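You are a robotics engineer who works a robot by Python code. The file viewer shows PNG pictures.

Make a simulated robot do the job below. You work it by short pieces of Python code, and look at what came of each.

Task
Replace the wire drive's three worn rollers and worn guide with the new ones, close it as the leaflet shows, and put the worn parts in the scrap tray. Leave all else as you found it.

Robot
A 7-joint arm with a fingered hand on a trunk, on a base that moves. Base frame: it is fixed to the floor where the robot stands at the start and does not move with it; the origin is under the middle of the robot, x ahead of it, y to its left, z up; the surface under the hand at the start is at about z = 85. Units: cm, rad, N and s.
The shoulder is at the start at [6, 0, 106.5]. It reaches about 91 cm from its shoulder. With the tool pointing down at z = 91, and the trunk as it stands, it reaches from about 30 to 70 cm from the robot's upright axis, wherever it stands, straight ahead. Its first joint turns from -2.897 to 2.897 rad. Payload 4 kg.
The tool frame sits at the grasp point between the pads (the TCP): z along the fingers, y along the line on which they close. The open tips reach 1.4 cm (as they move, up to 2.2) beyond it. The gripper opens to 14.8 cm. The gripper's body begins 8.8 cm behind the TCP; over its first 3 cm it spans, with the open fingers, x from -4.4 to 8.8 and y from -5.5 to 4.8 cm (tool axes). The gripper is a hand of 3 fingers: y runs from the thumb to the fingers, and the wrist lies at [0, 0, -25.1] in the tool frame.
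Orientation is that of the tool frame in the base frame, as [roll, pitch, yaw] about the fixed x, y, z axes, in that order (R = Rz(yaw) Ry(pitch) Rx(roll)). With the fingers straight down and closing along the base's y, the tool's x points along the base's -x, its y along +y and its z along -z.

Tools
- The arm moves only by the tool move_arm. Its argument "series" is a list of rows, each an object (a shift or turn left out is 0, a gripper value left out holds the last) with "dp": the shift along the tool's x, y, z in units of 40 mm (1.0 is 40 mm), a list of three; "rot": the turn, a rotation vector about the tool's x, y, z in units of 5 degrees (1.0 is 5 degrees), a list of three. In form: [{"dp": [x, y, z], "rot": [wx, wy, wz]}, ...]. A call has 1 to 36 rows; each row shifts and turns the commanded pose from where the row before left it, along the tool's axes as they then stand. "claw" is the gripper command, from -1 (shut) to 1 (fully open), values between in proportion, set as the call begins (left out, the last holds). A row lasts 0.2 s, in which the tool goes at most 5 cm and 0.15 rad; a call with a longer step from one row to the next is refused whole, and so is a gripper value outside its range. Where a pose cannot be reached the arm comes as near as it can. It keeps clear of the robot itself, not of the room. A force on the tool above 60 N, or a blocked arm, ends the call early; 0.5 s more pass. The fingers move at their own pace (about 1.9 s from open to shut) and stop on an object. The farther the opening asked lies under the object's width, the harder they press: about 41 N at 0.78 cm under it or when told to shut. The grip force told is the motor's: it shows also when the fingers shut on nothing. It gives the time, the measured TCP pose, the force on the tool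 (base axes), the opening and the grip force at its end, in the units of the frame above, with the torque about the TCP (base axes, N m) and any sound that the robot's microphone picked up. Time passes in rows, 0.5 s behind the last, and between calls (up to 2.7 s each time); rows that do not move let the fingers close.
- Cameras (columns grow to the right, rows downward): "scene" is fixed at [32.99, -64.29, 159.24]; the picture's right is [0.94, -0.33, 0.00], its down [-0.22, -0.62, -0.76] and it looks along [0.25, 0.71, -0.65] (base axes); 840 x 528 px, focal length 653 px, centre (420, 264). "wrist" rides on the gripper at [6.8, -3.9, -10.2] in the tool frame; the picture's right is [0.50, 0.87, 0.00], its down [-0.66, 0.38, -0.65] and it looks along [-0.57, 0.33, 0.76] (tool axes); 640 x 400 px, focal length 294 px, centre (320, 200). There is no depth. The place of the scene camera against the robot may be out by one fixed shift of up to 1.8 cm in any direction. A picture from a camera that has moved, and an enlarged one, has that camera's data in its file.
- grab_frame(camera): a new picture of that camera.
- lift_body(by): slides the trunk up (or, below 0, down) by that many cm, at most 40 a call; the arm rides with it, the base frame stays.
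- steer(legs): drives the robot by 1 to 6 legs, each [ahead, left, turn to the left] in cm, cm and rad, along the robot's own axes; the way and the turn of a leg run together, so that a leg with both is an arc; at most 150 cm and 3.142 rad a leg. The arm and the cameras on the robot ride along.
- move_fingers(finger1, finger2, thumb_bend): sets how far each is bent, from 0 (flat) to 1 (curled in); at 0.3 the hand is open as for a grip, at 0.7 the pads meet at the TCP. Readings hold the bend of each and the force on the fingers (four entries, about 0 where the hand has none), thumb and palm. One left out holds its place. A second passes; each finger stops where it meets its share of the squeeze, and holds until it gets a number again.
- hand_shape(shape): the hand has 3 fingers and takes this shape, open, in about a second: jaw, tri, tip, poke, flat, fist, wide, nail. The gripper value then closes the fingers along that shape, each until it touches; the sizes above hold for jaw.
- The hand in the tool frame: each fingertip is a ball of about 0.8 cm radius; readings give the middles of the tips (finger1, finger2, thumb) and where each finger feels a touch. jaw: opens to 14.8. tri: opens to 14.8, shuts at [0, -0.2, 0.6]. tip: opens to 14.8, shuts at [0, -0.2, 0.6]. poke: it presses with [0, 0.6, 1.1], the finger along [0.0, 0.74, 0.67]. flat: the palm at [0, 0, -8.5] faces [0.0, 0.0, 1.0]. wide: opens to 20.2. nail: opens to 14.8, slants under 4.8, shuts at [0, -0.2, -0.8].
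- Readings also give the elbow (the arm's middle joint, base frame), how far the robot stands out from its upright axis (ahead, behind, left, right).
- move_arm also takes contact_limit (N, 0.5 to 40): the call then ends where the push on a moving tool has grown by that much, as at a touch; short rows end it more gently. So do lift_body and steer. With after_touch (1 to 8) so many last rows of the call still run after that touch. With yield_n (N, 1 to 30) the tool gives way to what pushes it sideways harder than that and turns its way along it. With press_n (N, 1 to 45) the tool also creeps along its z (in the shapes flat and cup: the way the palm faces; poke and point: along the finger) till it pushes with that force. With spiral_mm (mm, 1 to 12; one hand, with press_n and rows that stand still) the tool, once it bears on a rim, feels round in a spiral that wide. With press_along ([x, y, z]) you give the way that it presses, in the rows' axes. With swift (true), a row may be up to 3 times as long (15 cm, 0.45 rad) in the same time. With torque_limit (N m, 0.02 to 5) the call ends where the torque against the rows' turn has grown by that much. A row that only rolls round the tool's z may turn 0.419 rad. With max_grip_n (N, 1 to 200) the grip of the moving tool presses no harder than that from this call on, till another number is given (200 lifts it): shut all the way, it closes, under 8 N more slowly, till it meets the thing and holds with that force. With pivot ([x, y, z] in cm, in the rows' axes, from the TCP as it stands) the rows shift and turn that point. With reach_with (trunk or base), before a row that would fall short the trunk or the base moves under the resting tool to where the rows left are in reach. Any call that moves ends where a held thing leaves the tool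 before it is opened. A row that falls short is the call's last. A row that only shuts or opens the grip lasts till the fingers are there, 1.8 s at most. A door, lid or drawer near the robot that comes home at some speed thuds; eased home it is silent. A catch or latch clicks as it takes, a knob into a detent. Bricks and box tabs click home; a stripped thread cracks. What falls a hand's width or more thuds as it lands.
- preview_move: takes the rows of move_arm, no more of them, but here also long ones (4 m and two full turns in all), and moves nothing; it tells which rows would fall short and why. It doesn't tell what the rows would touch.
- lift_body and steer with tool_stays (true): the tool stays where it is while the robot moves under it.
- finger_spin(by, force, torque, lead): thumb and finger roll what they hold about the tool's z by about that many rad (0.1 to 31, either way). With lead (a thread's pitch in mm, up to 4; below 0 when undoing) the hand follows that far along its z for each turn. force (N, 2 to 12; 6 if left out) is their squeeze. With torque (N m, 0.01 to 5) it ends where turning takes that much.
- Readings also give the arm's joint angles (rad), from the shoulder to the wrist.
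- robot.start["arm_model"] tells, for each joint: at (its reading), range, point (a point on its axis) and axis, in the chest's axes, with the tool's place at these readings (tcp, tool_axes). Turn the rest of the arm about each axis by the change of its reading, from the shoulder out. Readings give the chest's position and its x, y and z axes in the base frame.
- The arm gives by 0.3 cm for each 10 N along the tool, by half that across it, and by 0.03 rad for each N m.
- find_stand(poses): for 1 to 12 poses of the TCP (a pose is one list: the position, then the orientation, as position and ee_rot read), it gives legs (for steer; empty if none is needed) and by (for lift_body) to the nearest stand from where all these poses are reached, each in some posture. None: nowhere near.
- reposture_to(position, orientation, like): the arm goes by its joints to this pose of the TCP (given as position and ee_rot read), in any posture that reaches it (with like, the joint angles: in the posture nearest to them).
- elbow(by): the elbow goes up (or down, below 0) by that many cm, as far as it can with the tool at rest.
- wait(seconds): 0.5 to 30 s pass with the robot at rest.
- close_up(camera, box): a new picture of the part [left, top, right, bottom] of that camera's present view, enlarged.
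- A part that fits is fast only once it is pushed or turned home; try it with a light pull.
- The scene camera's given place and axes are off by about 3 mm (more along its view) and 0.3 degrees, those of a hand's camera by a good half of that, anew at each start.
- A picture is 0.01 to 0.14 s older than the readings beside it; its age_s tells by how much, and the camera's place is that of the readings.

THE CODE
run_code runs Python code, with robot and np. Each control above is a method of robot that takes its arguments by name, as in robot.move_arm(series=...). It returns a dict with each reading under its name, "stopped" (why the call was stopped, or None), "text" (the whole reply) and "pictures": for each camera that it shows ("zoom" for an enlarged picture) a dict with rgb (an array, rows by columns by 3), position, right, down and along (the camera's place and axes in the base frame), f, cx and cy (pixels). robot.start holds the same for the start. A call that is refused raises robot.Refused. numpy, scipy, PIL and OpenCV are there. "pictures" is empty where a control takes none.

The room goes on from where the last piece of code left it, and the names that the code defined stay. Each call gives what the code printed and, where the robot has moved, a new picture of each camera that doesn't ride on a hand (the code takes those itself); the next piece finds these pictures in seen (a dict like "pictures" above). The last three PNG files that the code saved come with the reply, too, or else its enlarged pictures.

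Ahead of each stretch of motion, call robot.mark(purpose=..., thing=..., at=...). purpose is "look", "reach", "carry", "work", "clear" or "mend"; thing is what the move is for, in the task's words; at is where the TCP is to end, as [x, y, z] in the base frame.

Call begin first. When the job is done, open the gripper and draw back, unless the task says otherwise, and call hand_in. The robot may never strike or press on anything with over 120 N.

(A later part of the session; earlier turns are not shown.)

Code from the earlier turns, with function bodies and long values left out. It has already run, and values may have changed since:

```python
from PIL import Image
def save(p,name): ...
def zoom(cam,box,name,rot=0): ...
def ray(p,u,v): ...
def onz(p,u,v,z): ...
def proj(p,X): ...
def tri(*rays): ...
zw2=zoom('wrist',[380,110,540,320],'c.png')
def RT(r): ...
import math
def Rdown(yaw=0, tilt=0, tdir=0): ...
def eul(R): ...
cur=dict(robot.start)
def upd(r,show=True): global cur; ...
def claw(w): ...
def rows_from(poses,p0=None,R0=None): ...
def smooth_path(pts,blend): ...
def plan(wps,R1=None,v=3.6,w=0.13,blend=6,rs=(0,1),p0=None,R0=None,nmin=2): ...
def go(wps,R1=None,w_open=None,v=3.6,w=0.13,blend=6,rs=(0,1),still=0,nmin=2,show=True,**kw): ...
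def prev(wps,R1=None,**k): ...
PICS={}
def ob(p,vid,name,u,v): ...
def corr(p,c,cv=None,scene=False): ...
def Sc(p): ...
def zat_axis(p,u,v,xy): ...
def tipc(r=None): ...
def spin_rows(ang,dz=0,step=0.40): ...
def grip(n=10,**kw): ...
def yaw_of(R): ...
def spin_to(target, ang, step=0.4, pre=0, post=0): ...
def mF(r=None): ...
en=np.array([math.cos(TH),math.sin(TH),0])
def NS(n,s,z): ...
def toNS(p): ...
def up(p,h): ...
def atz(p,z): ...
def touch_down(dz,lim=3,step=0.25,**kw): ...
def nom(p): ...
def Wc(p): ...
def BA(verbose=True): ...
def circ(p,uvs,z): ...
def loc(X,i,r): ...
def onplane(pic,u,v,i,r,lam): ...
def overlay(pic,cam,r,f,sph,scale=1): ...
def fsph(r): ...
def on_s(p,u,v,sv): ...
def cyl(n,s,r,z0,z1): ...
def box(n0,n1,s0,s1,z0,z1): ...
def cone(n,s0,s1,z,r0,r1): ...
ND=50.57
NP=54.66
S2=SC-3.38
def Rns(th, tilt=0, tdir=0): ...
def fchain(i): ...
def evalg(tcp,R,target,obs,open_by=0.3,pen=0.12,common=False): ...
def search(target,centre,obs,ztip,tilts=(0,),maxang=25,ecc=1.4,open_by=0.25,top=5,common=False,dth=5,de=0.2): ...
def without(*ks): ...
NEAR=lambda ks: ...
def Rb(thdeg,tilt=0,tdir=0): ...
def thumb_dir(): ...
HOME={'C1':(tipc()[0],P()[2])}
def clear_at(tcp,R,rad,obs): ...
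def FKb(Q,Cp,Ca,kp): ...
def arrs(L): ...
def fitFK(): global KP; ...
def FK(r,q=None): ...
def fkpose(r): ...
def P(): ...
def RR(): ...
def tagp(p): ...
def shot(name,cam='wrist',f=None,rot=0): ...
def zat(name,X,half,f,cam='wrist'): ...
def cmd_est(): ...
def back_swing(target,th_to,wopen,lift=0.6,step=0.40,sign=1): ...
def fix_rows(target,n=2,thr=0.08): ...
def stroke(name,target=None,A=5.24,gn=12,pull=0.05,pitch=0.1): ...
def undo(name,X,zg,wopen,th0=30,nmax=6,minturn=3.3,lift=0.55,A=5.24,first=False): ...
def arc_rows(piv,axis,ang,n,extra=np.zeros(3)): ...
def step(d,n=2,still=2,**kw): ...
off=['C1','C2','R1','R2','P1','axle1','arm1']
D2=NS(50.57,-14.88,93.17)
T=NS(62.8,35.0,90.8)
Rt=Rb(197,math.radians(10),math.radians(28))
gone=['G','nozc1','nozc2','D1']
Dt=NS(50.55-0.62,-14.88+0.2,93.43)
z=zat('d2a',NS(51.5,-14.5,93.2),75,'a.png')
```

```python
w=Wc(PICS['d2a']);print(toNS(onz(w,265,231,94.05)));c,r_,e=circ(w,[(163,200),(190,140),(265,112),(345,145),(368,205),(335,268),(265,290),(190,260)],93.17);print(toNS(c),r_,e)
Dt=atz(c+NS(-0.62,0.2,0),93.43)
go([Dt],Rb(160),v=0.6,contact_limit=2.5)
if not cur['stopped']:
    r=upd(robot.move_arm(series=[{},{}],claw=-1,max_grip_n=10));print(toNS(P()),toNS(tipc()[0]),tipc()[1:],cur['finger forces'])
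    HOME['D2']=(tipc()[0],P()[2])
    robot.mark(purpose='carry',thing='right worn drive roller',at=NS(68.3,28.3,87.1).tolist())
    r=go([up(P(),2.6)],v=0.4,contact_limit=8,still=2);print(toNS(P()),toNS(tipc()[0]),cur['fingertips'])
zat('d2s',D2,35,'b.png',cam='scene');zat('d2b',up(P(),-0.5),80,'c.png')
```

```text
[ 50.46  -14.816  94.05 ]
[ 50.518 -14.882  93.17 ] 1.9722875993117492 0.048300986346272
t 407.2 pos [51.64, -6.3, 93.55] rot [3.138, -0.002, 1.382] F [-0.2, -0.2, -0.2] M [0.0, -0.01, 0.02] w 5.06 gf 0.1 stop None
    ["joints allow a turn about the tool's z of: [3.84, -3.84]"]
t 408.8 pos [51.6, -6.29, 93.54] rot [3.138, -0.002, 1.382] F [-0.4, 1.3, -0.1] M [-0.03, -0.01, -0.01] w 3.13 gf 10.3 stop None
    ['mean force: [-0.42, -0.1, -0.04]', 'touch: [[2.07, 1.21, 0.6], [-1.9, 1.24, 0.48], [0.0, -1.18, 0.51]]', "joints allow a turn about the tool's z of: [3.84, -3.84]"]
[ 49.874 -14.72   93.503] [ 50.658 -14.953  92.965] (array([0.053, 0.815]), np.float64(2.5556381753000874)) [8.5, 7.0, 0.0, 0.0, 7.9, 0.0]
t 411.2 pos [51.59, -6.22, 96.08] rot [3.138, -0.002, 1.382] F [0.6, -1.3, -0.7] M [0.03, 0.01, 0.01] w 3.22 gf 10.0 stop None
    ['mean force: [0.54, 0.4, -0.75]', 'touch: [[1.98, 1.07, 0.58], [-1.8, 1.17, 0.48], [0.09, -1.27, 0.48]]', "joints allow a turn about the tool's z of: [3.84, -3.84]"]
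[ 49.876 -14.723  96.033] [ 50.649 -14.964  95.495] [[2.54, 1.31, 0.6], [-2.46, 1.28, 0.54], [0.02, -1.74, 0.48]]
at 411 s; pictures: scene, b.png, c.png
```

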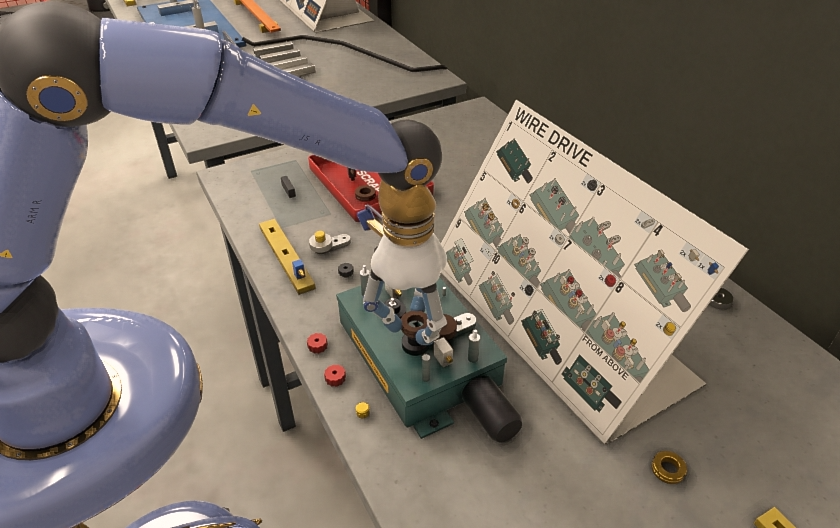

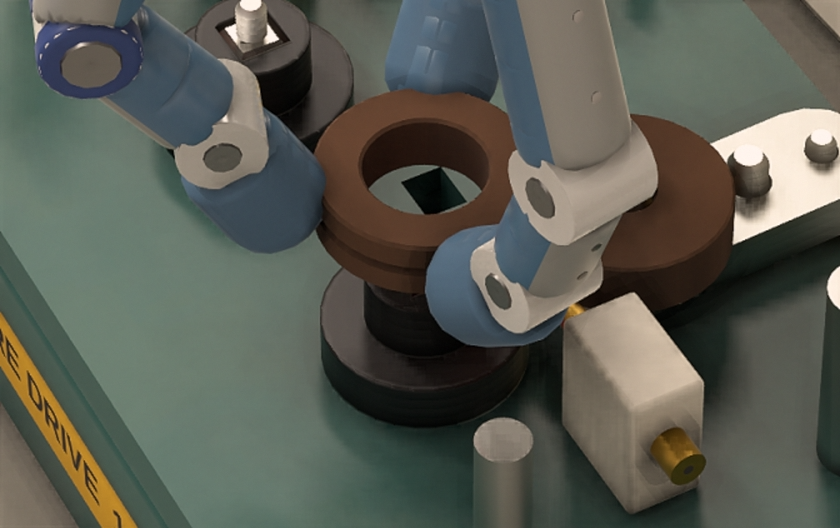

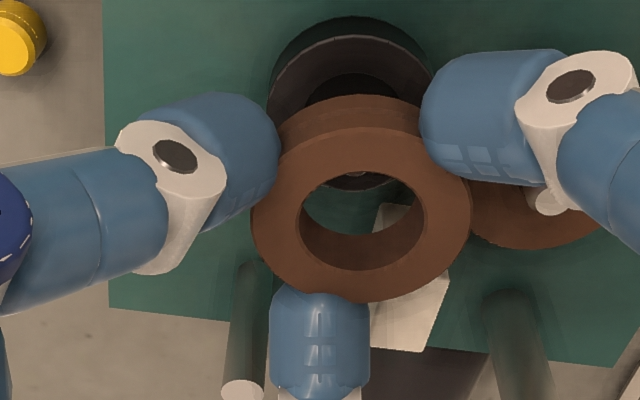

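```python
T=NS(67.8,28.8,88.4);Rt=Rb(120,math.radians(8),math.radians(23))
prev([atz(P(),100.5),NS(58,10,100.5),atz(T,95),T],Rt)
go([atz(P(),100.5),NS(58,10,100.5),atz(T,95),T],Rt,blend=5,rs=(0.2,0.85))
zat('sock2',NS(52.6,-11.5,91.5),34,'c.png',cam='scene')
touch_down(2.0,2.5);print(toNS(P()))
robot.mark(purpose='clear',thing='right worn drive roller',at=up(P(),6).tolist())
upd(robot.move_arm(series=[{},{}],claw=claw(5.2)),False)
zat('tray3s',P(),50,'b.png',cam='scene')
Pt=NS(54.72,-14.88+0.45,93.47)
robot.mark(purpose='reach',thing='worn pressure roller',at=Pt.tolist())
go([atz(P(),96),NS(58,10,100.5),atz(Pt,100),atz(Pt,96.0)],Rb(149),blend=5,rs=(0.1,0.8),still=1)
z=zat('p2a',NS(54.5,-14,93.2),85,'a.png');print(toNS(P()),thumb_dir(),proj(Wc(z),NS(54.72,-14.88,94.02)))
```

```text
19 every row is in reach
fingertips at the last pose, as now bent (base frame): [[64.8, 40.1, 88.2], [61.0, 37.0, 87.6], [60.9, 40.9, 87.9]]
t 416.0 pos [62.06, 39.46, 88.41] rot [3.128, -0.139, 0.697] F [-0.3, -0.2, -1.4] M [0.01, 0.03, 0.01] w 3.23 gf 10.0 stop None
    ['touch: [[1.97, 1.01, 0.45], [-1.85, 1.08, 0.51], [0.06, -1.32, 0.63]]', "joints allow a turn about the tool's z of: [1.571, -4.712]"]
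t 418.0 pos [62.0, 39.53, 87.07] rot [3.128, -0.139, 0.697] F [0.7, -0.6, -0.8] M [0.02, 0.05, 0.03] w 3.21 gf 9.7 stop stopped in row 7: the force on the tool changed by as much as was asked; the commanded pose now lies on the row's line, as far along as the tool got
    ['touch: [[2.16, 1.0, 0.54], [-1.79, 1.12, 0.52], [0.2, -1.3, 0.63]]', "joints allow a turn about the tool's z of: [1.571, -4.712]", "stopped in row 7: the force on the tool changed by as much as was asked; the commanded pose now lies on the row's line, as far along as the tool got"]
[67.66  28.749 87.074]
t 424.2 pos [56.28, -5.35, 95.75] rot [3.139, -0.002, 1.189] F [0.2, 0.4, 0.1] M [-0.02, 0.01, 0.0] w 5.08 gf 0.0 stop None
    ["joints allow a turn about the tool's z of: [3.491, -4.014]"]
[ 54.625 -14.482  95.726] 148.6171935245789 [333.531 258.338]
at 424 s; pictures: scene, c.png, b.png, a.png
```

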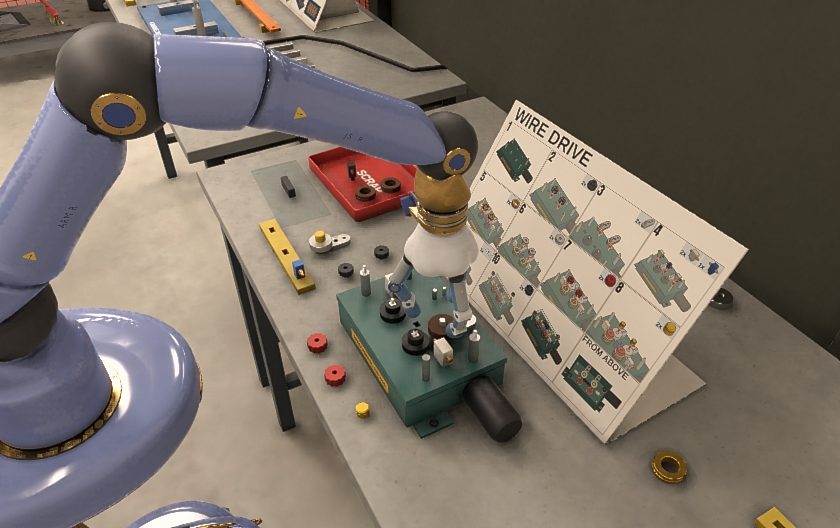

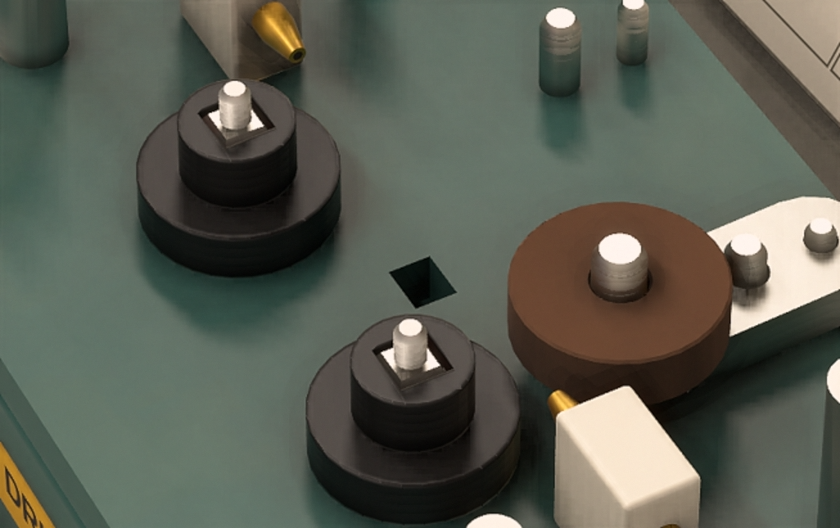

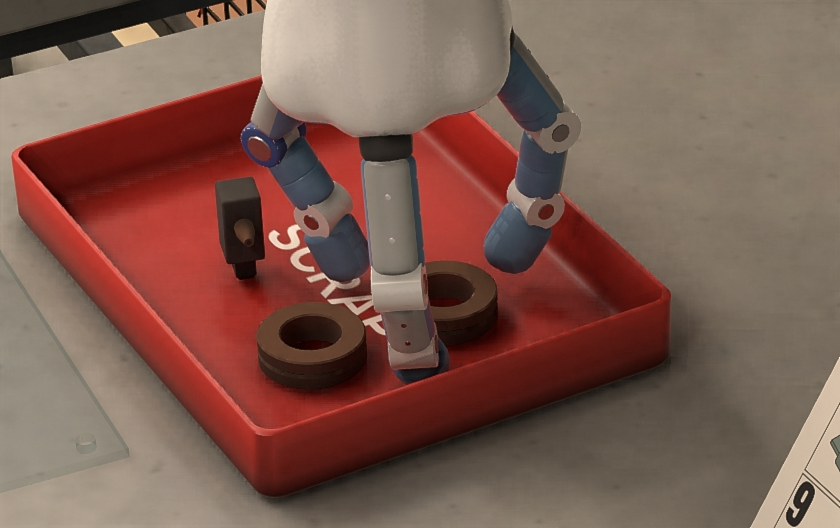

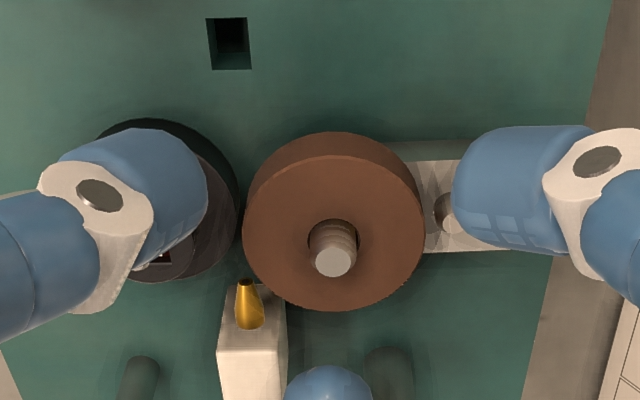

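```python
w=Wc(PICS['p2a']);ax=onz(w,333,262,94.02);print(toNS(ax));c,r_,e=circ(w,[(242,235),(270,176),(333,155),(398,177),(426,237),(395,293),(333,311),(272,293)],93.17);print(toNS(c),r_,e)
s=Sc(PICS['sock2'])
SK=[tri(ray(w,*a),ray(s,*b)) for a,b in (((206,18),(389,273)),((247,17),(429,257)),((252,69),(457,290)),((212,69),(416,308)))]
for X,e in SK: print('socket',toNS(X),e)
Pt=atz(c+NS(0.0,0.45,0),93.5)
go([Pt],Rb(149),v=0.6,contact_limit=2.5)
if not cur['stopped']:
    r=upd(robot.move_arm(series=[{},{}],claw=-1,max_grip_n=10));print(toNS(P()),toNS(tipc()[0]),tipc()[1:],cur['finger forces'])
    HOME['P2']=(tipc()[0],P()[2])
    robot.mark(purpose='carry',thing='worn pressure roller',at=NS(68.5,35.5,87.3).tolist())
    r=go([up(P(),2.6)],v=0.4,contact_limit=6,still=2);print(toNS(P()),toNS(tipc()[0]),cur['fingertips'])
zat('p2s',NS(55.5,-14.9,93),35,'b.png',cam='scene');zat('p2b',up(P(),-0.5),80,'c.png')
```

```text
[ 54.708 -14.971  94.02 ]
[ 54.734 -14.992  93.17 ] 1.9939947877198618 0.02847102618348507
socket [ 52.218 -10.988  91.057] [0.015, 0.015]
socket [ 53.052 -10.986  91.066] [0.012, 0.012]
socket [ 53.071 -12.012  91.122] [0.004, 0.004]
socket [ 52.219 -12.01   91.073] [0.004, 0.004]
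t 425.7 pos [56.28, -5.27, 93.63] rot [3.141, -0.003, 1.196] F [-0.2, 0.0, -0.4] M [0.03, 0.01, -0.01] w 5.08 gf 0.0 stop None
    ["joints allow a turn about the tool's z of: [3.491, -4.014]"]
t 427.2 pos [56.34, -5.28, 93.58] rot [3.141, -0.003, 1.196] F [-0.5, -0.7, 0.4] M [-0.01, 0.03, 0.01] w 3.53 gf 7.0 stop None
    ['mean force: [-0.23, -0.15, 0.27]', 'touch: [[1.48, 0.93, 0.43], [-1.97, 1.22, 0.59], [-0.12, -1.75, 0.53]]', "joints allow a turn about the tool's z of: [3.491, -4.014]"]
[ 54.693 -14.493  93.538] [ 54.716 -14.96   93.077] (array([-0.391,  0.26 ]), np.float64(2.5023739232135314)) [5.7, 6.4, 0.0, 0.1, 6.4, 0.0]
t 429.6 pos [56.32, -5.22, 96.05] rot [3.139, 0.005, 1.197] F [-0.5, -0.4, -0.5] M [0.02, 0.02, 0.01] w 3.54 gf 9.8 stop None
    ['mean force: [0.17, 0.13, -1.14]', 'touch: [[1.54, 0.98, 0.55], [-2.03, 1.31, 0.48], [-0.07, -1.69, 0.45]]', "joints allow a turn about the tool's z of: [3.491, -4.014]"]
[ 54.688 -14.433  96.051] [ 54.709 -14.858  95.583] [[1.97, 1.09, 0.46], [-2.47, 1.51, 0.52], [0.01, -2.21, 0.43]]
at 430 s; pictures: scene, b.png, c.png
```

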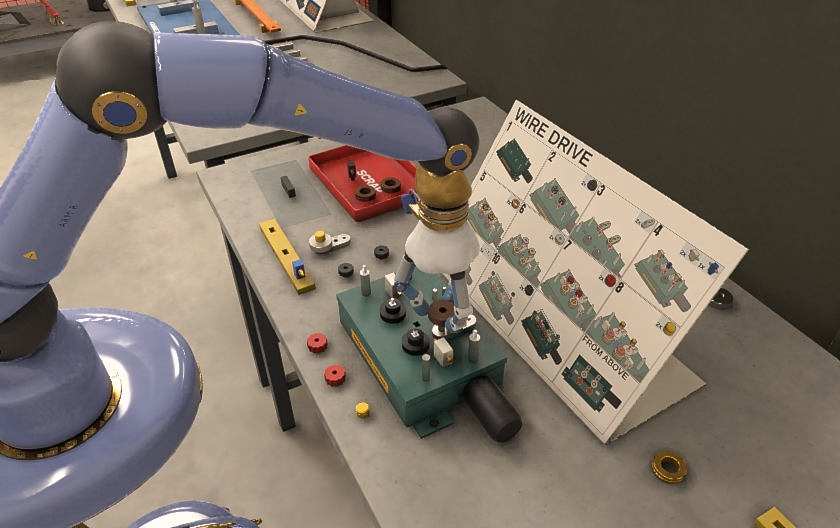

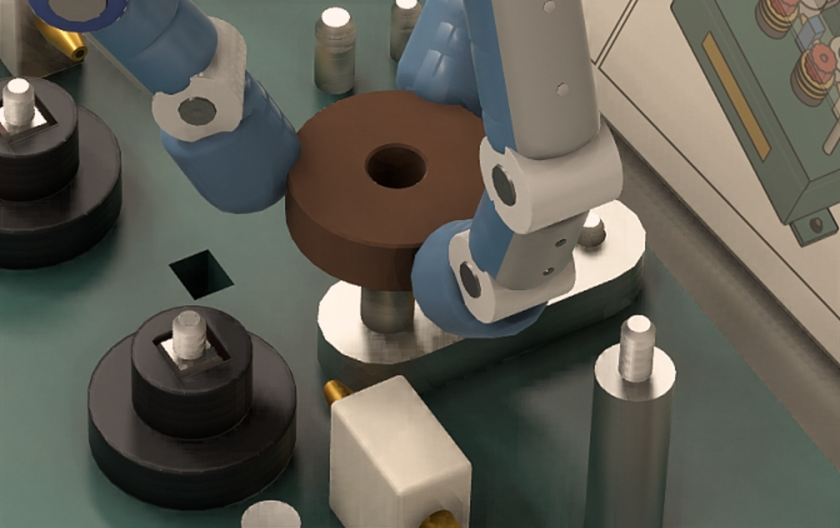

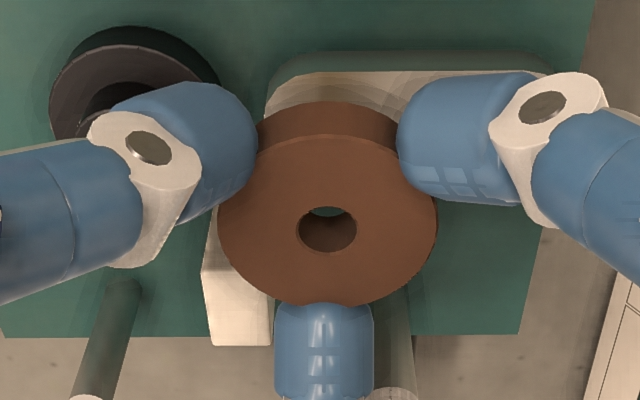

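```python
SOCK=np.mean([X for X,e in SK],0);print(toNS(SOCK))
T=NS(68.2,35.8,88.8);Rt=Rb(122,math.radians(18),math.radians(28))
prev([atz(P(),100.5),NS(58,10,100.5),atz(T,95)-en*1.5,T],Rt,rs=(0.2,0.8))
go([atz(P(),100.5),NS(58,10,100.5),atz(T,95)-en*1.5,T],Rt,blend=5,rs=(0.2,0.8))
zat('bare',NS(53.5,-11.5,92),45,'c.png',cam='scene')
touch_down(2.0,2.5);print(toNS(P()))
robot.mark(purpose='clear',thing='worn pressure roller',at=up(P(),6).tolist())
upd(robot.move_arm(series=[{},{}],claw=claw(4.9)),False)
zat('tray4s',P(),50,'b.png',cam='scene')
zat('blue_s',NS(43.2,10.5,88),20,'a.png',cam='scene')
```

```text
[ 52.64  -11.499  91.08 ]
20 every row is in reach
fingertips at the last pose, as now bent (base frame): [[63.7, 47.0, 89.2], [60.7, 43.9, 87.8], [60.1, 48.3, 88.5]]
t 434.0 pos [61.41, 46.44, 89.0] rot [3.119, -0.312, 0.733] F [0.1, 0.2, -1.7] M [0.01, 0.03, -0.02] w 3.41 gf 10.6 stop None
    ['touch: [[1.51, 1.15, 0.48], [-1.98, 1.29, 0.47], [-0.14, -1.66, 0.63]]', "joints allow a turn about the tool's z of: [1.396, -4.887]"]
t 436.2 pos [61.37, 46.5, 87.54] rot [3.119, -0.312, 0.733] F [0.1, -1.5, 0.3] M [-0.04, 0.0, 0.01] w 3.38 gf 10.4 stop stopped in row 8: the force on the tool changed by as much as was asked; the commanded pose now lies on the row's line, as far along as the tool got
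    ['touch: [[1.49, 1.11, 0.64], [-2.03, 1.32, 0.66], [-0.04, -1.57, 0.62]]', "joints allow a turn about the tool's z of: [1.571, -4.887]", "stopped in row 8: the force on the tool changed by as much as was asked; the commanded pose now lies on the row's line, as far along as the tool got"]
[68.249 35.693 87.581]
at 438 s; pictures: scene, c.png, b.png, a.png
```

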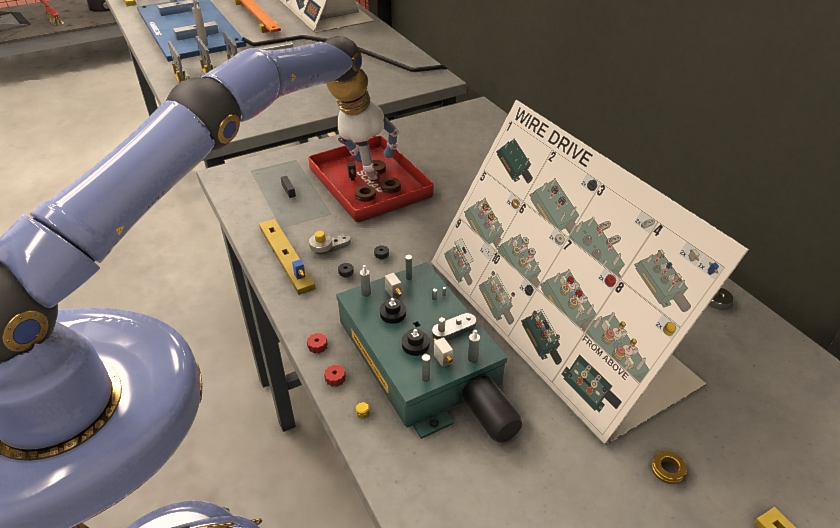

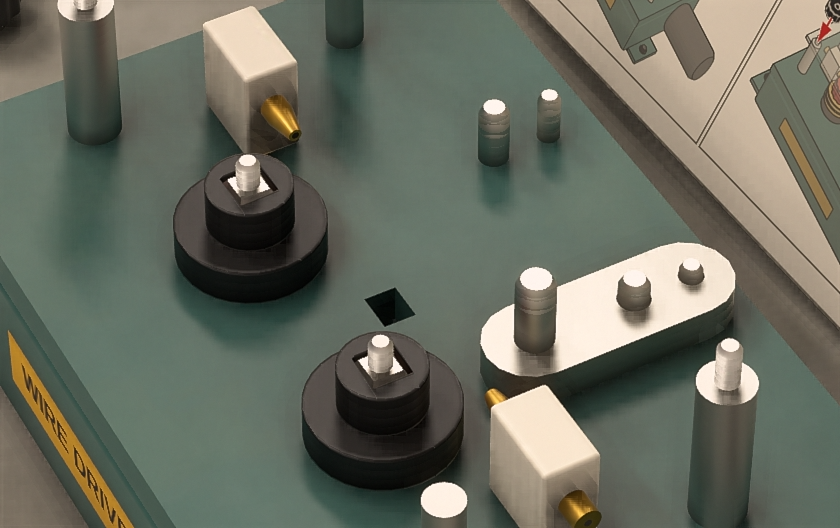

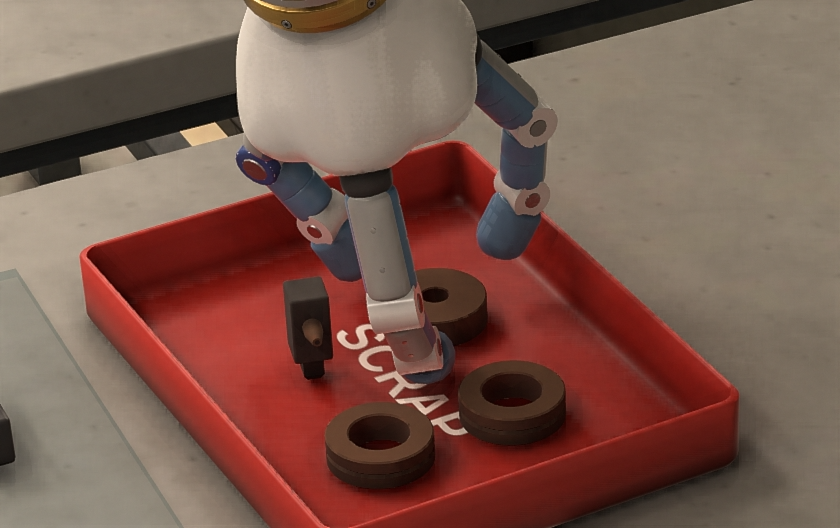

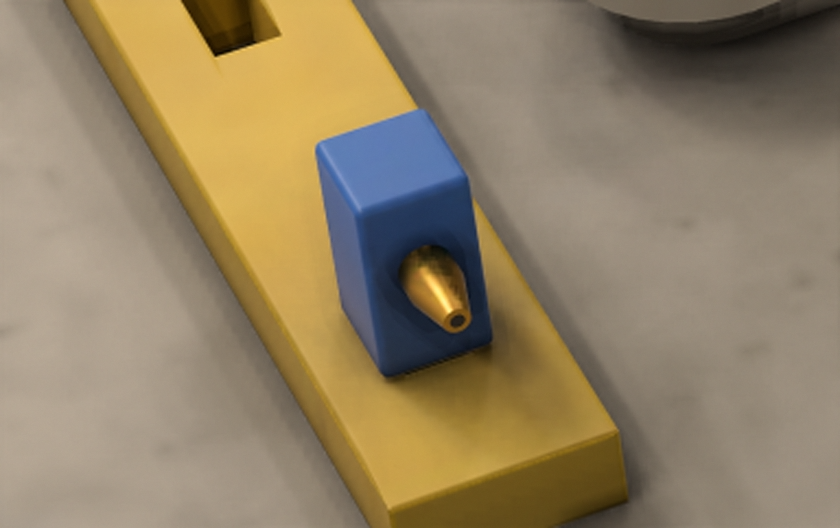

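```python
s=Sc(PICS['blue_s']);cB=np.mean([(316,146),(423,108),(470,175),(358,213)],0)
X,e=tri(ray(s,*cB),ray(Wc(zw2),267,97));print(toNS(X),e)
B=X.copy();Bt=atz(B+en*0.31,B[2]+2.6)
robot.mark(purpose='reach',thing='new guide',at=atz(Bt,B[2]+0.3).tolist())
go([atz(P(),95.5)-en*1.5,atz(Bt,96.5),Bt],Rb(180),w_open=3.0,blend=5,rs=(0.15,0.85),still=1)
z=zat('b1',up(B,-0.8),55,'a.png');print(toNS(P()),thumb_dir(),proj(Wc(z),B))
zat('tray5s',NS(66,32,86),45,'b.png',cam='scene')
```

```text
[42.978 11.02  89.294] [0.11, 0.11]
t 441.3 pos [40.73, 18.04, 91.47] rot [-3.138, -0.004, 1.734] F [1.2, -0.2, -0.1] M [0.02, -0.03, 0.02] w 2.98 gf 0.0 stop None
    ["joints allow a turn about the tool's z of: [3.665, -4.189]"]
[43.179 11.092 91.449] 179.8250407511222 [321.502 233.569]
at 441 s; pictures: scene, a.png, b.png
```

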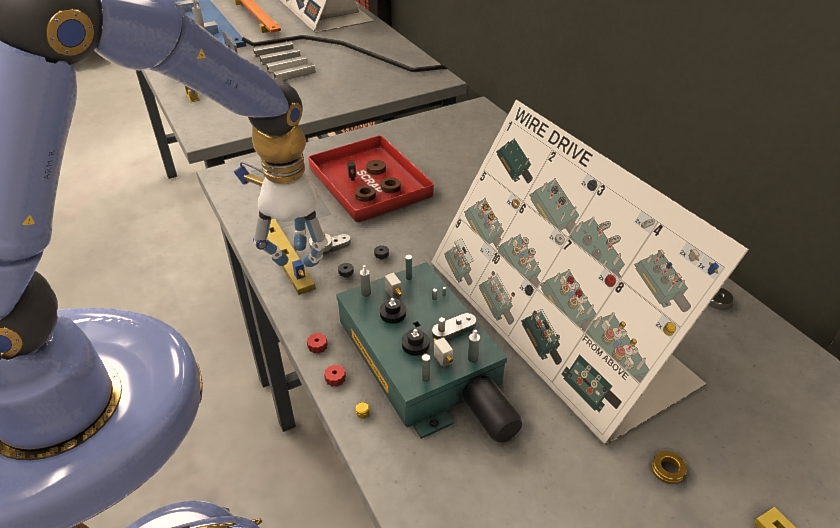

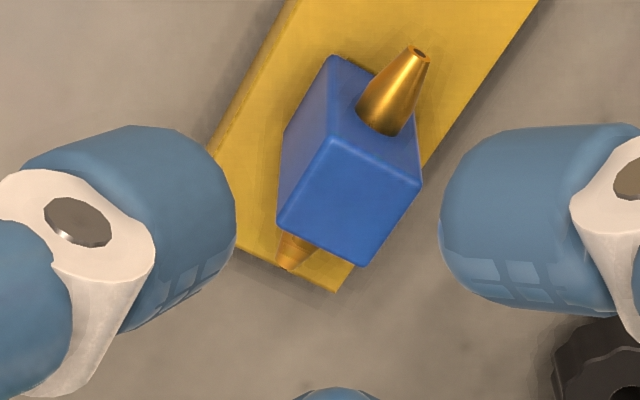

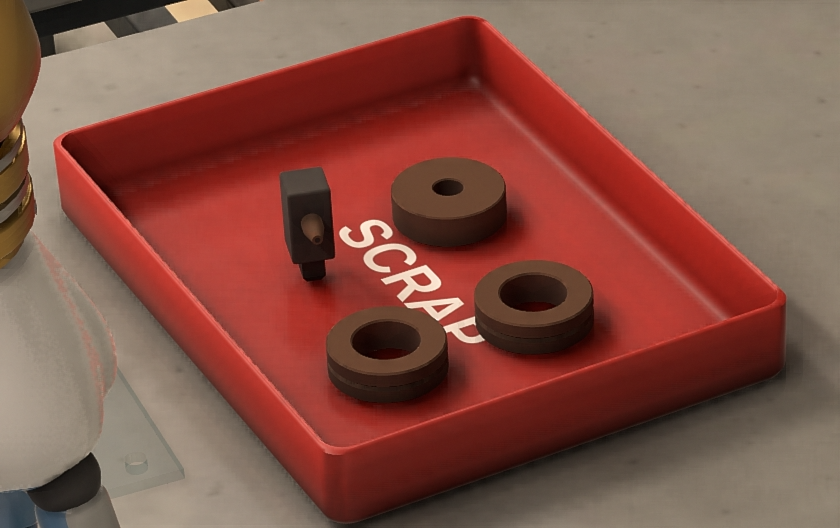

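```python
w=Wc(PICS['b1']);s=Sc(PICS['blue_s'])
cs=[]
for a,b in (((330,135),(316,146)),((424,181),(423,108)),((365,269),(470,175)),((274,223),(358,213))):
    X,e=tri(ray(w,*a),ray(s,*b));print(toNS(X),e);cs.append(toNS(X))
cs=np.array(cs);zb=cs[:,2].mean()
cw=np.array([toNS(onz(w,*a,zb)) for a in ((330,135),(424,181),(365,269),(274,223))]);print(cw,cw.mean(0))
def yaw4(c):
    a=(c[1]-c[0]+c[2]-c[3]);b=(c[0]-c[3]+c[1]-c[2]);return math.degrees(math.atan2(a[1],a[0])),math.degrees(math.atan2(-b[0],b[1]))
print(yaw4(cw),yaw4(np.array([toNS(onz(s,*a,zb)) for a in ((316,146),(423,108),(470,175),(358,213))])))
print('rack edge',[toNS(onz(w,*a,zb-2.66)) for a in ((289,0),(212,158),(538,0),(424,165))])
sk=np.array([toNS(X) for X,e in SK]);print('socket yaw',yaw4(sk))
```

```text
[42.45  12.183 88.977] [0.007, 0.007]
[43.861 12.231 88.978] [0.011, 0.011]
[43.887 10.681 89.041] [0.021, 0.021]
[42.437 10.692 89.023] [0.02, 0.02]
[[42.436 12.196 89.005]
 [43.84  12.244 89.005]
 [43.878 10.664 89.005]
 [42.421 10.685 89.005]] [43.144 11.447 89.005]
(0.5262566263035595, 0.41200163404426815) (1.2864666892704986, 1.3616134181756454)
rack edge [array([41.545, 12.551, 86.345]), array([41.671,  9.757, 86.345]), array([44.618, 14.325, 86.345]), array([44.632, 11.325, 86.345])]
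socket yaw (0.009416496576056964, 0.5378759038614229)
at 441 s; pictures: none, as the robot has not moved
```

```python
B=NS(43.15,11.45,89.0);Bt=NS(43.15+0.28,11.45,89.22)
go([atz(Bt,90.6),Bt],Rb(180.7),v=0.6,blend=0.6,contact_limit=2.5);print(toNS(P()))
r=upd(robot.move_arm(series=fix_rows(Bt,3,0.07),claw=-1,max_grip_n=7));print(toNS(P()),cur['fingertips'],cur['finger forces'])
z=zat('b2',up(B,-0.8),55,'a.png')
robot.mark(purpose='carry',thing='new guide',at=NS(52.92,-11.5,94.0).tolist())
r=go([up(P(),2.0)],v=0.4,contact_limit=5,still=1);print(toNS(P()),cur['fingertips'],cur['finger forces'])
z=zat('b3',up(B,1.2),55,'b.png');zat('b3s',up(B,0.3),22,'c.png',cam='scene')
```

```text
t 443.1 pos [40.9, 18.41, 89.13] rot [3.137, 0.002, 1.751] F [0.5, 0.0, -0.5] M [-0.03, 0.0, 0.02] w 2.98 gf 0.1 stop None
    ["joints allow a turn about the tool's z of: [3.665, -4.189]"]
[43.384 11.389 89.143]
t 444.2 pos [40.92, 18.44, 89.41] rot [3.137, 0.002, 1.751] F [-0.2, 0.1, 0.3] M [0.0, 0.03, -0.01] w 1.43 gf 7.5 stop None
    ['mean force: [-0.23, 0.4, 0.5]', 'touch: [[0.96, 0.59, 0.52], [-0.71, 0.65, 0.6], [0.04, -0.87, 0.63]]', "joints allow a turn about the tool's z of: [3.665, -4.189]"]
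[43.426 11.431 89.352] [[1.47, 0.8, 0.55], [-1.29, 0.88, 0.59], [-0.01, -1.48, 0.59]] [3.9, 4.2, 0.0, 0.0, 4.2, 0.0]
t 446.1 pos [40.91, 18.55, 91.27] rot [3.135, 0.002, 1.751] F [-0.3, -0.9, 0.5] M [-0.04, -0.01, 0.0] w 1.61 gf 7.6 stop None
    ['touch: [[0.89, 0.57, 0.48], [-0.73, 0.7, 0.53], [-0.01, -0.89, 0.61]]', "joints allow a turn about the tool's z of: [3.665, -4.189]"]
[43.421 11.523 91.227] [[1.44, 0.86, 0.52], [-1.29, 0.88, 0.59], [-0.04, -1.32, 0.64]] [6.2, 5.8, 0.0, 0.0, 5.6, 0.1]
at 446 s; pictures: scene, a.png, b.png, c.png
```

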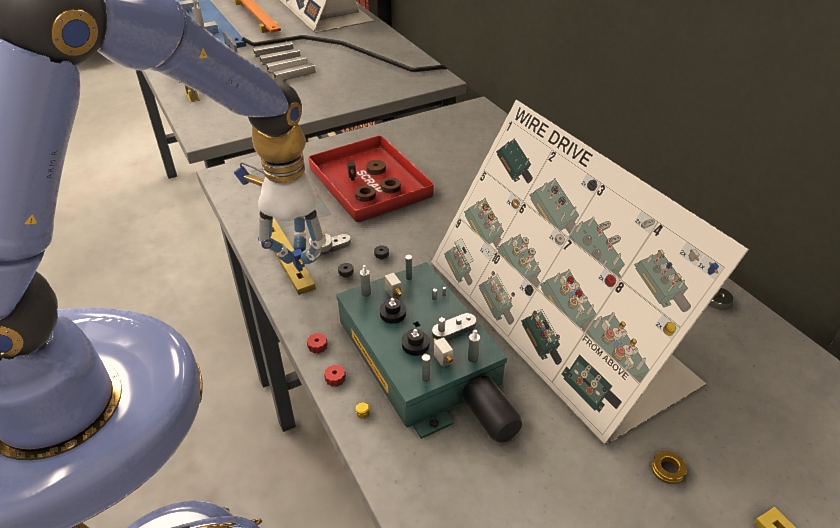

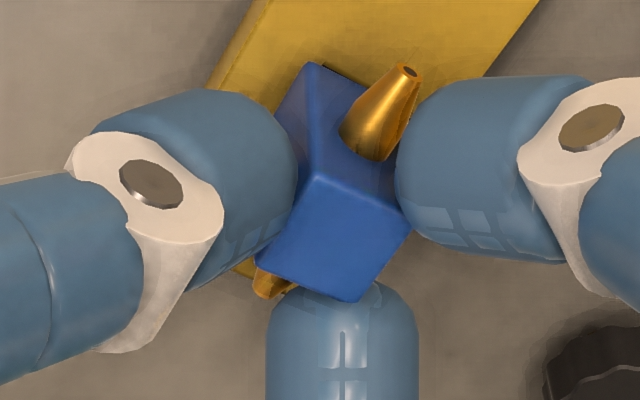

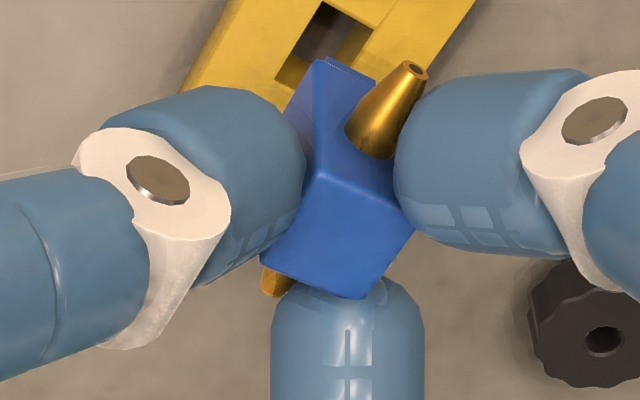

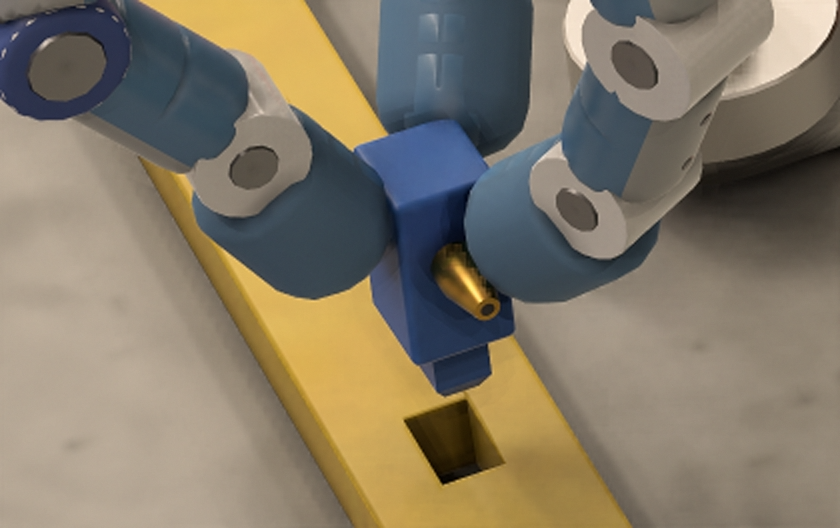

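```python
Gt=NS(52.90,-11.47,95.3)
go([atz(P(),101.5),atz(Gt,102),Gt],Rb(180.5),blend=4.5,v=3.0,still=1)
print(toNS(P()),cur['fingertips'])
z=zat('b4',up(SOCK,1.2),50,'b.png');zat('b4s',up(SOCK,1.2),22,'c.png',cam='scene')
```

```text
t 449.9 pos [53.91, -2.57, 95.21] rot [-3.14, -0.006, 1.744] F [0.0, 0.1, 0.5] M [0.0, -0.01, 0.02] w 1.53 gf 7.3 stop None
    ['touch: [[0.9, 0.73, 0.49], [-0.73, 0.67, 0.56], [0.01, -0.83, 0.62]]', "joints allow a turn about the tool's z of: [4.014, -3.491]"]
[ 52.803 -11.446  95.259] [[1.49, 0.79, 0.59], [-1.36, 0.82, 0.46], [-0.04, -1.32, 0.64]]
at 450 s; pictures: scene, b.png, c.png
```

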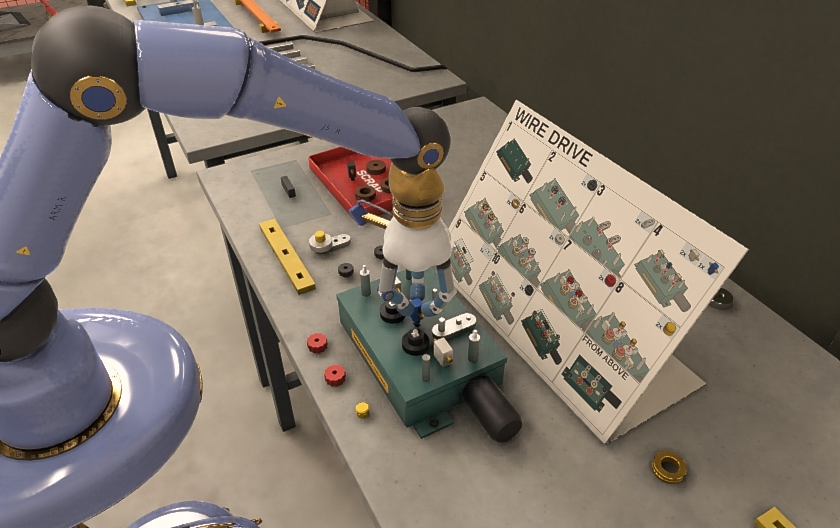

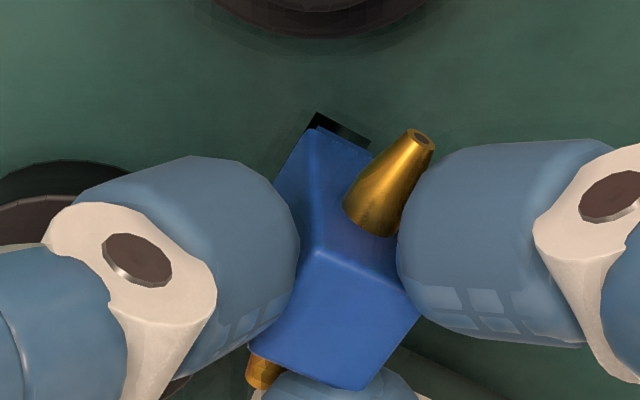

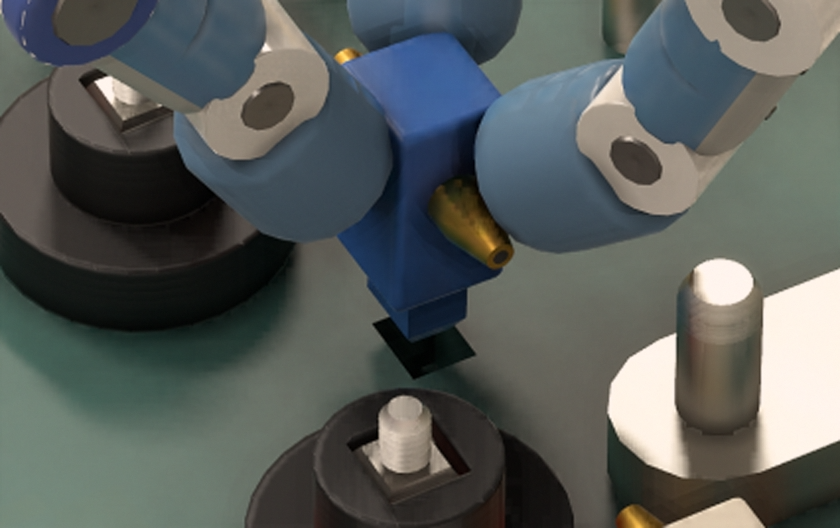

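```python
w=Wc(PICS['b4']);s=Sc(PICS['b4s'])
sk,e1=tri(ray(w,318,112),ray(s,372,324));tn,e2=tri(ray(w,319,127),ray(s,368,287));print(toNS(sk),e1,toNS(tn),e2)
zs=sk[2];zt=tn[2]
S4=np.array([toNS(onz(s,*a,zs)) for a in ((372,324),(414,379),(476,355))]);T4=np.array([toNS(onz(s,*a,zt)) for a in ((368,287),(408,334),(466,316))])
print(S4,T4);d=(S4[0]+S4[2])/2-(T4[0]+T4[2])/2;print(d)
print('wrist',[toNS(onz(w,*a,zs)) for a in ((318,112),(371,141))],[toNS(onz(w,*a,zt)) for a in ((319,127),(373,156))])
```

```text
[ 52.228 -10.973  91.073] [0.022, 0.022] [ 52.211 -10.901  91.646] [0.017, 0.017]
[[ 52.204 -10.975  91.073]
 [ 52.217 -12.011  91.073]
 [ 53.053 -12.018  91.073]] [[ 52.193 -10.903  91.646]
 [ 52.246 -11.813  91.646]
 [ 52.991 -11.882  91.646]]
[ 0.036 -0.104 -0.574]
wrist [array([ 52.25 , -10.979,  91.073]), array([ 53.07 , -10.981,  91.073])] [array([ 52.228, -10.906,  91.646]), array([ 53.035, -10.904,  91.646])]
at 450 s; pictures: none, as the robot has not moved
```

```python
step(NS(0.04,-0.10,-0.15),1,0)
r=touch_down(1.5,3,step=0.15)
print(toNS(P()),cur['fingertips'],cur.get('touch'))
z=zat('b5',up(SOCK,1.2),50,'b.png');zat('b5s',up(SOCK,1.2),22,'c.png',cam='scene')
```

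```text
P [ 52.822 -11.568  95.161] c [ 52.967 -11.522  94.624] F [-0.312 -0.049 -0.1  ] M [ 0.016 -0.023  0.03 ] w 1.51 ff [6.4, 6.1, 4.7] tips [[1.33, 0.92, 0.48], [-1.33, 0.76, 0.63], [-0.1, -1.35, 0.5]] tz [0.47, 0.69, 0.62] None
t 452.8 pos [54.05, -2.72, 93.92] rot [-3.14, -0.006, 1.744] F [-0.9, 0.7, 0.2] M [-0.01, 0.0, -0.02] w 1.65 gf 7.0 stop stopped in row 10: the force on the tool changed by as much as was asked; the commanded pose now lies on the row's line, as far along as the tool got
    ['touch: [[0.78, 0.65, 0.47], [-0.79, 0.72, 0.57], [0.07, -0.8, 0.6]]', "joints allow a turn about the tool's z of: [4.014, -3.491]", "stopped in row 10: the force on the tool changed by as much as was asked; the commanded pose now lies on the row's line, as far along as the tool got"]
[ 52.882 -11.631  93.982] [[1.45, 0.74, 0.56], [-1.33, 0.76, 0.63], [-0.1, -1.35, 0.5]] [[0.78, 0.65, 0.47], [-0.79, 0.72, 0.57], [0.07, -0.8, 0.6]]
at 453 s; pictures: scene, b.png, c.png
```

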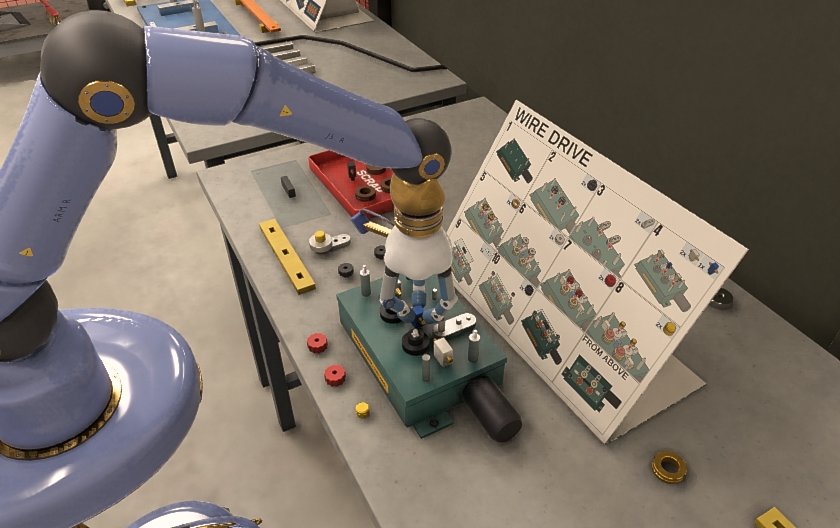

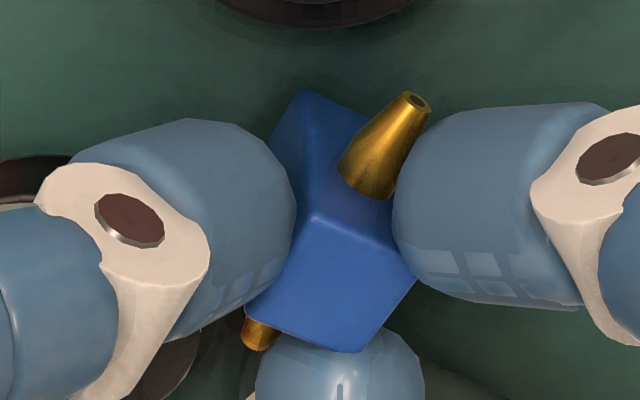

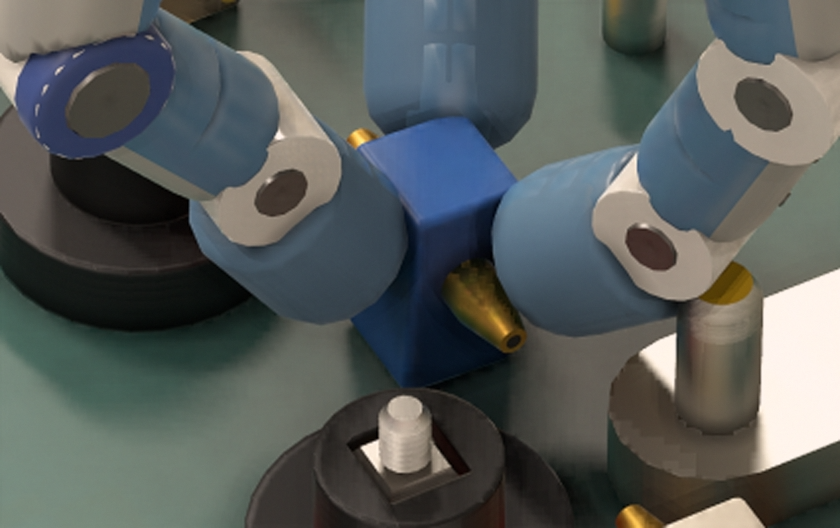

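```python
robot.mark(purpose='clear',thing='new guide',at=up(P(),4).tolist())
upd(robot.move_arm(series=[{},{'dp':[0,0,-0.3/4]},{'dp':[0,0,-1.2/4]},{'dp':[0,0,-1.5/4]},{'dp':[0,0,-1.0/4]}],claw=claw(2.3)))
z=zat('b6',up(SOCK,2),50,'b.png');zat('b6s',up(SOCK,1.6),22,'c.png',cam='scene')
w2=Wc(PICS['w2']);w6=Wc(PICS['w6']);w4=Wc(PICS['w4']);w1=Wc(PICS['w1'])
for nm,p,uvs in (('w2',w2,((420,306),(590,260),(597,150),(205,362))),('w6',w6,((639,82),(620,246),(567,262),(207,357),(298,333))),('w1',w1,((0,90),(135,143))),('w4',w4,((0,78),(84,113)))):
    print(nm,[toNS(onz(p,*uv,0)).round() for uv in uvs])
im=Image.new('RGB',(1280,800))
for i,n in enumerate(('w1','w4','w2','w6')): im.paste(Image.fromarray(PICS[n]['rgb'].astype(np.uint8)).rotate(180),((i%2)*640,(i//2)*400))
im.save('a.png')
```

```text
t 455.1 pos [54.04, -2.68, 98.06] rot [-3.142, -0.006, 1.744] F [-0.9, 0.8, 0.1] M [0.0, 0.0, 0.0] w 2.35 gf 0.0 stop None
    ["joints allow a turn about the tool's z of: [4.014, -3.491]"]
w2 [array([-144.,   12.,    0.]), array([-142.,  -93.,    0.]), array([-55., -94.,  -0.]), array([-143.,  223.,    0.])]
w6 [array([-35., -94.,   0.]), array([-142.,  -94.,    0.]), array([-144.,  -68.,    0.]), array([-139.,  225.,    0.]), array([-141.,  125.,    0.])]
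w1 [array([-40., -94.,   0.]), array([  8., -93.,   0.])]
w4 [array([-33., -94.,   0.]), array([ -6., -94.,   0.])]
at 455 s; pictures: scene, b.png, c.png, a.png
```

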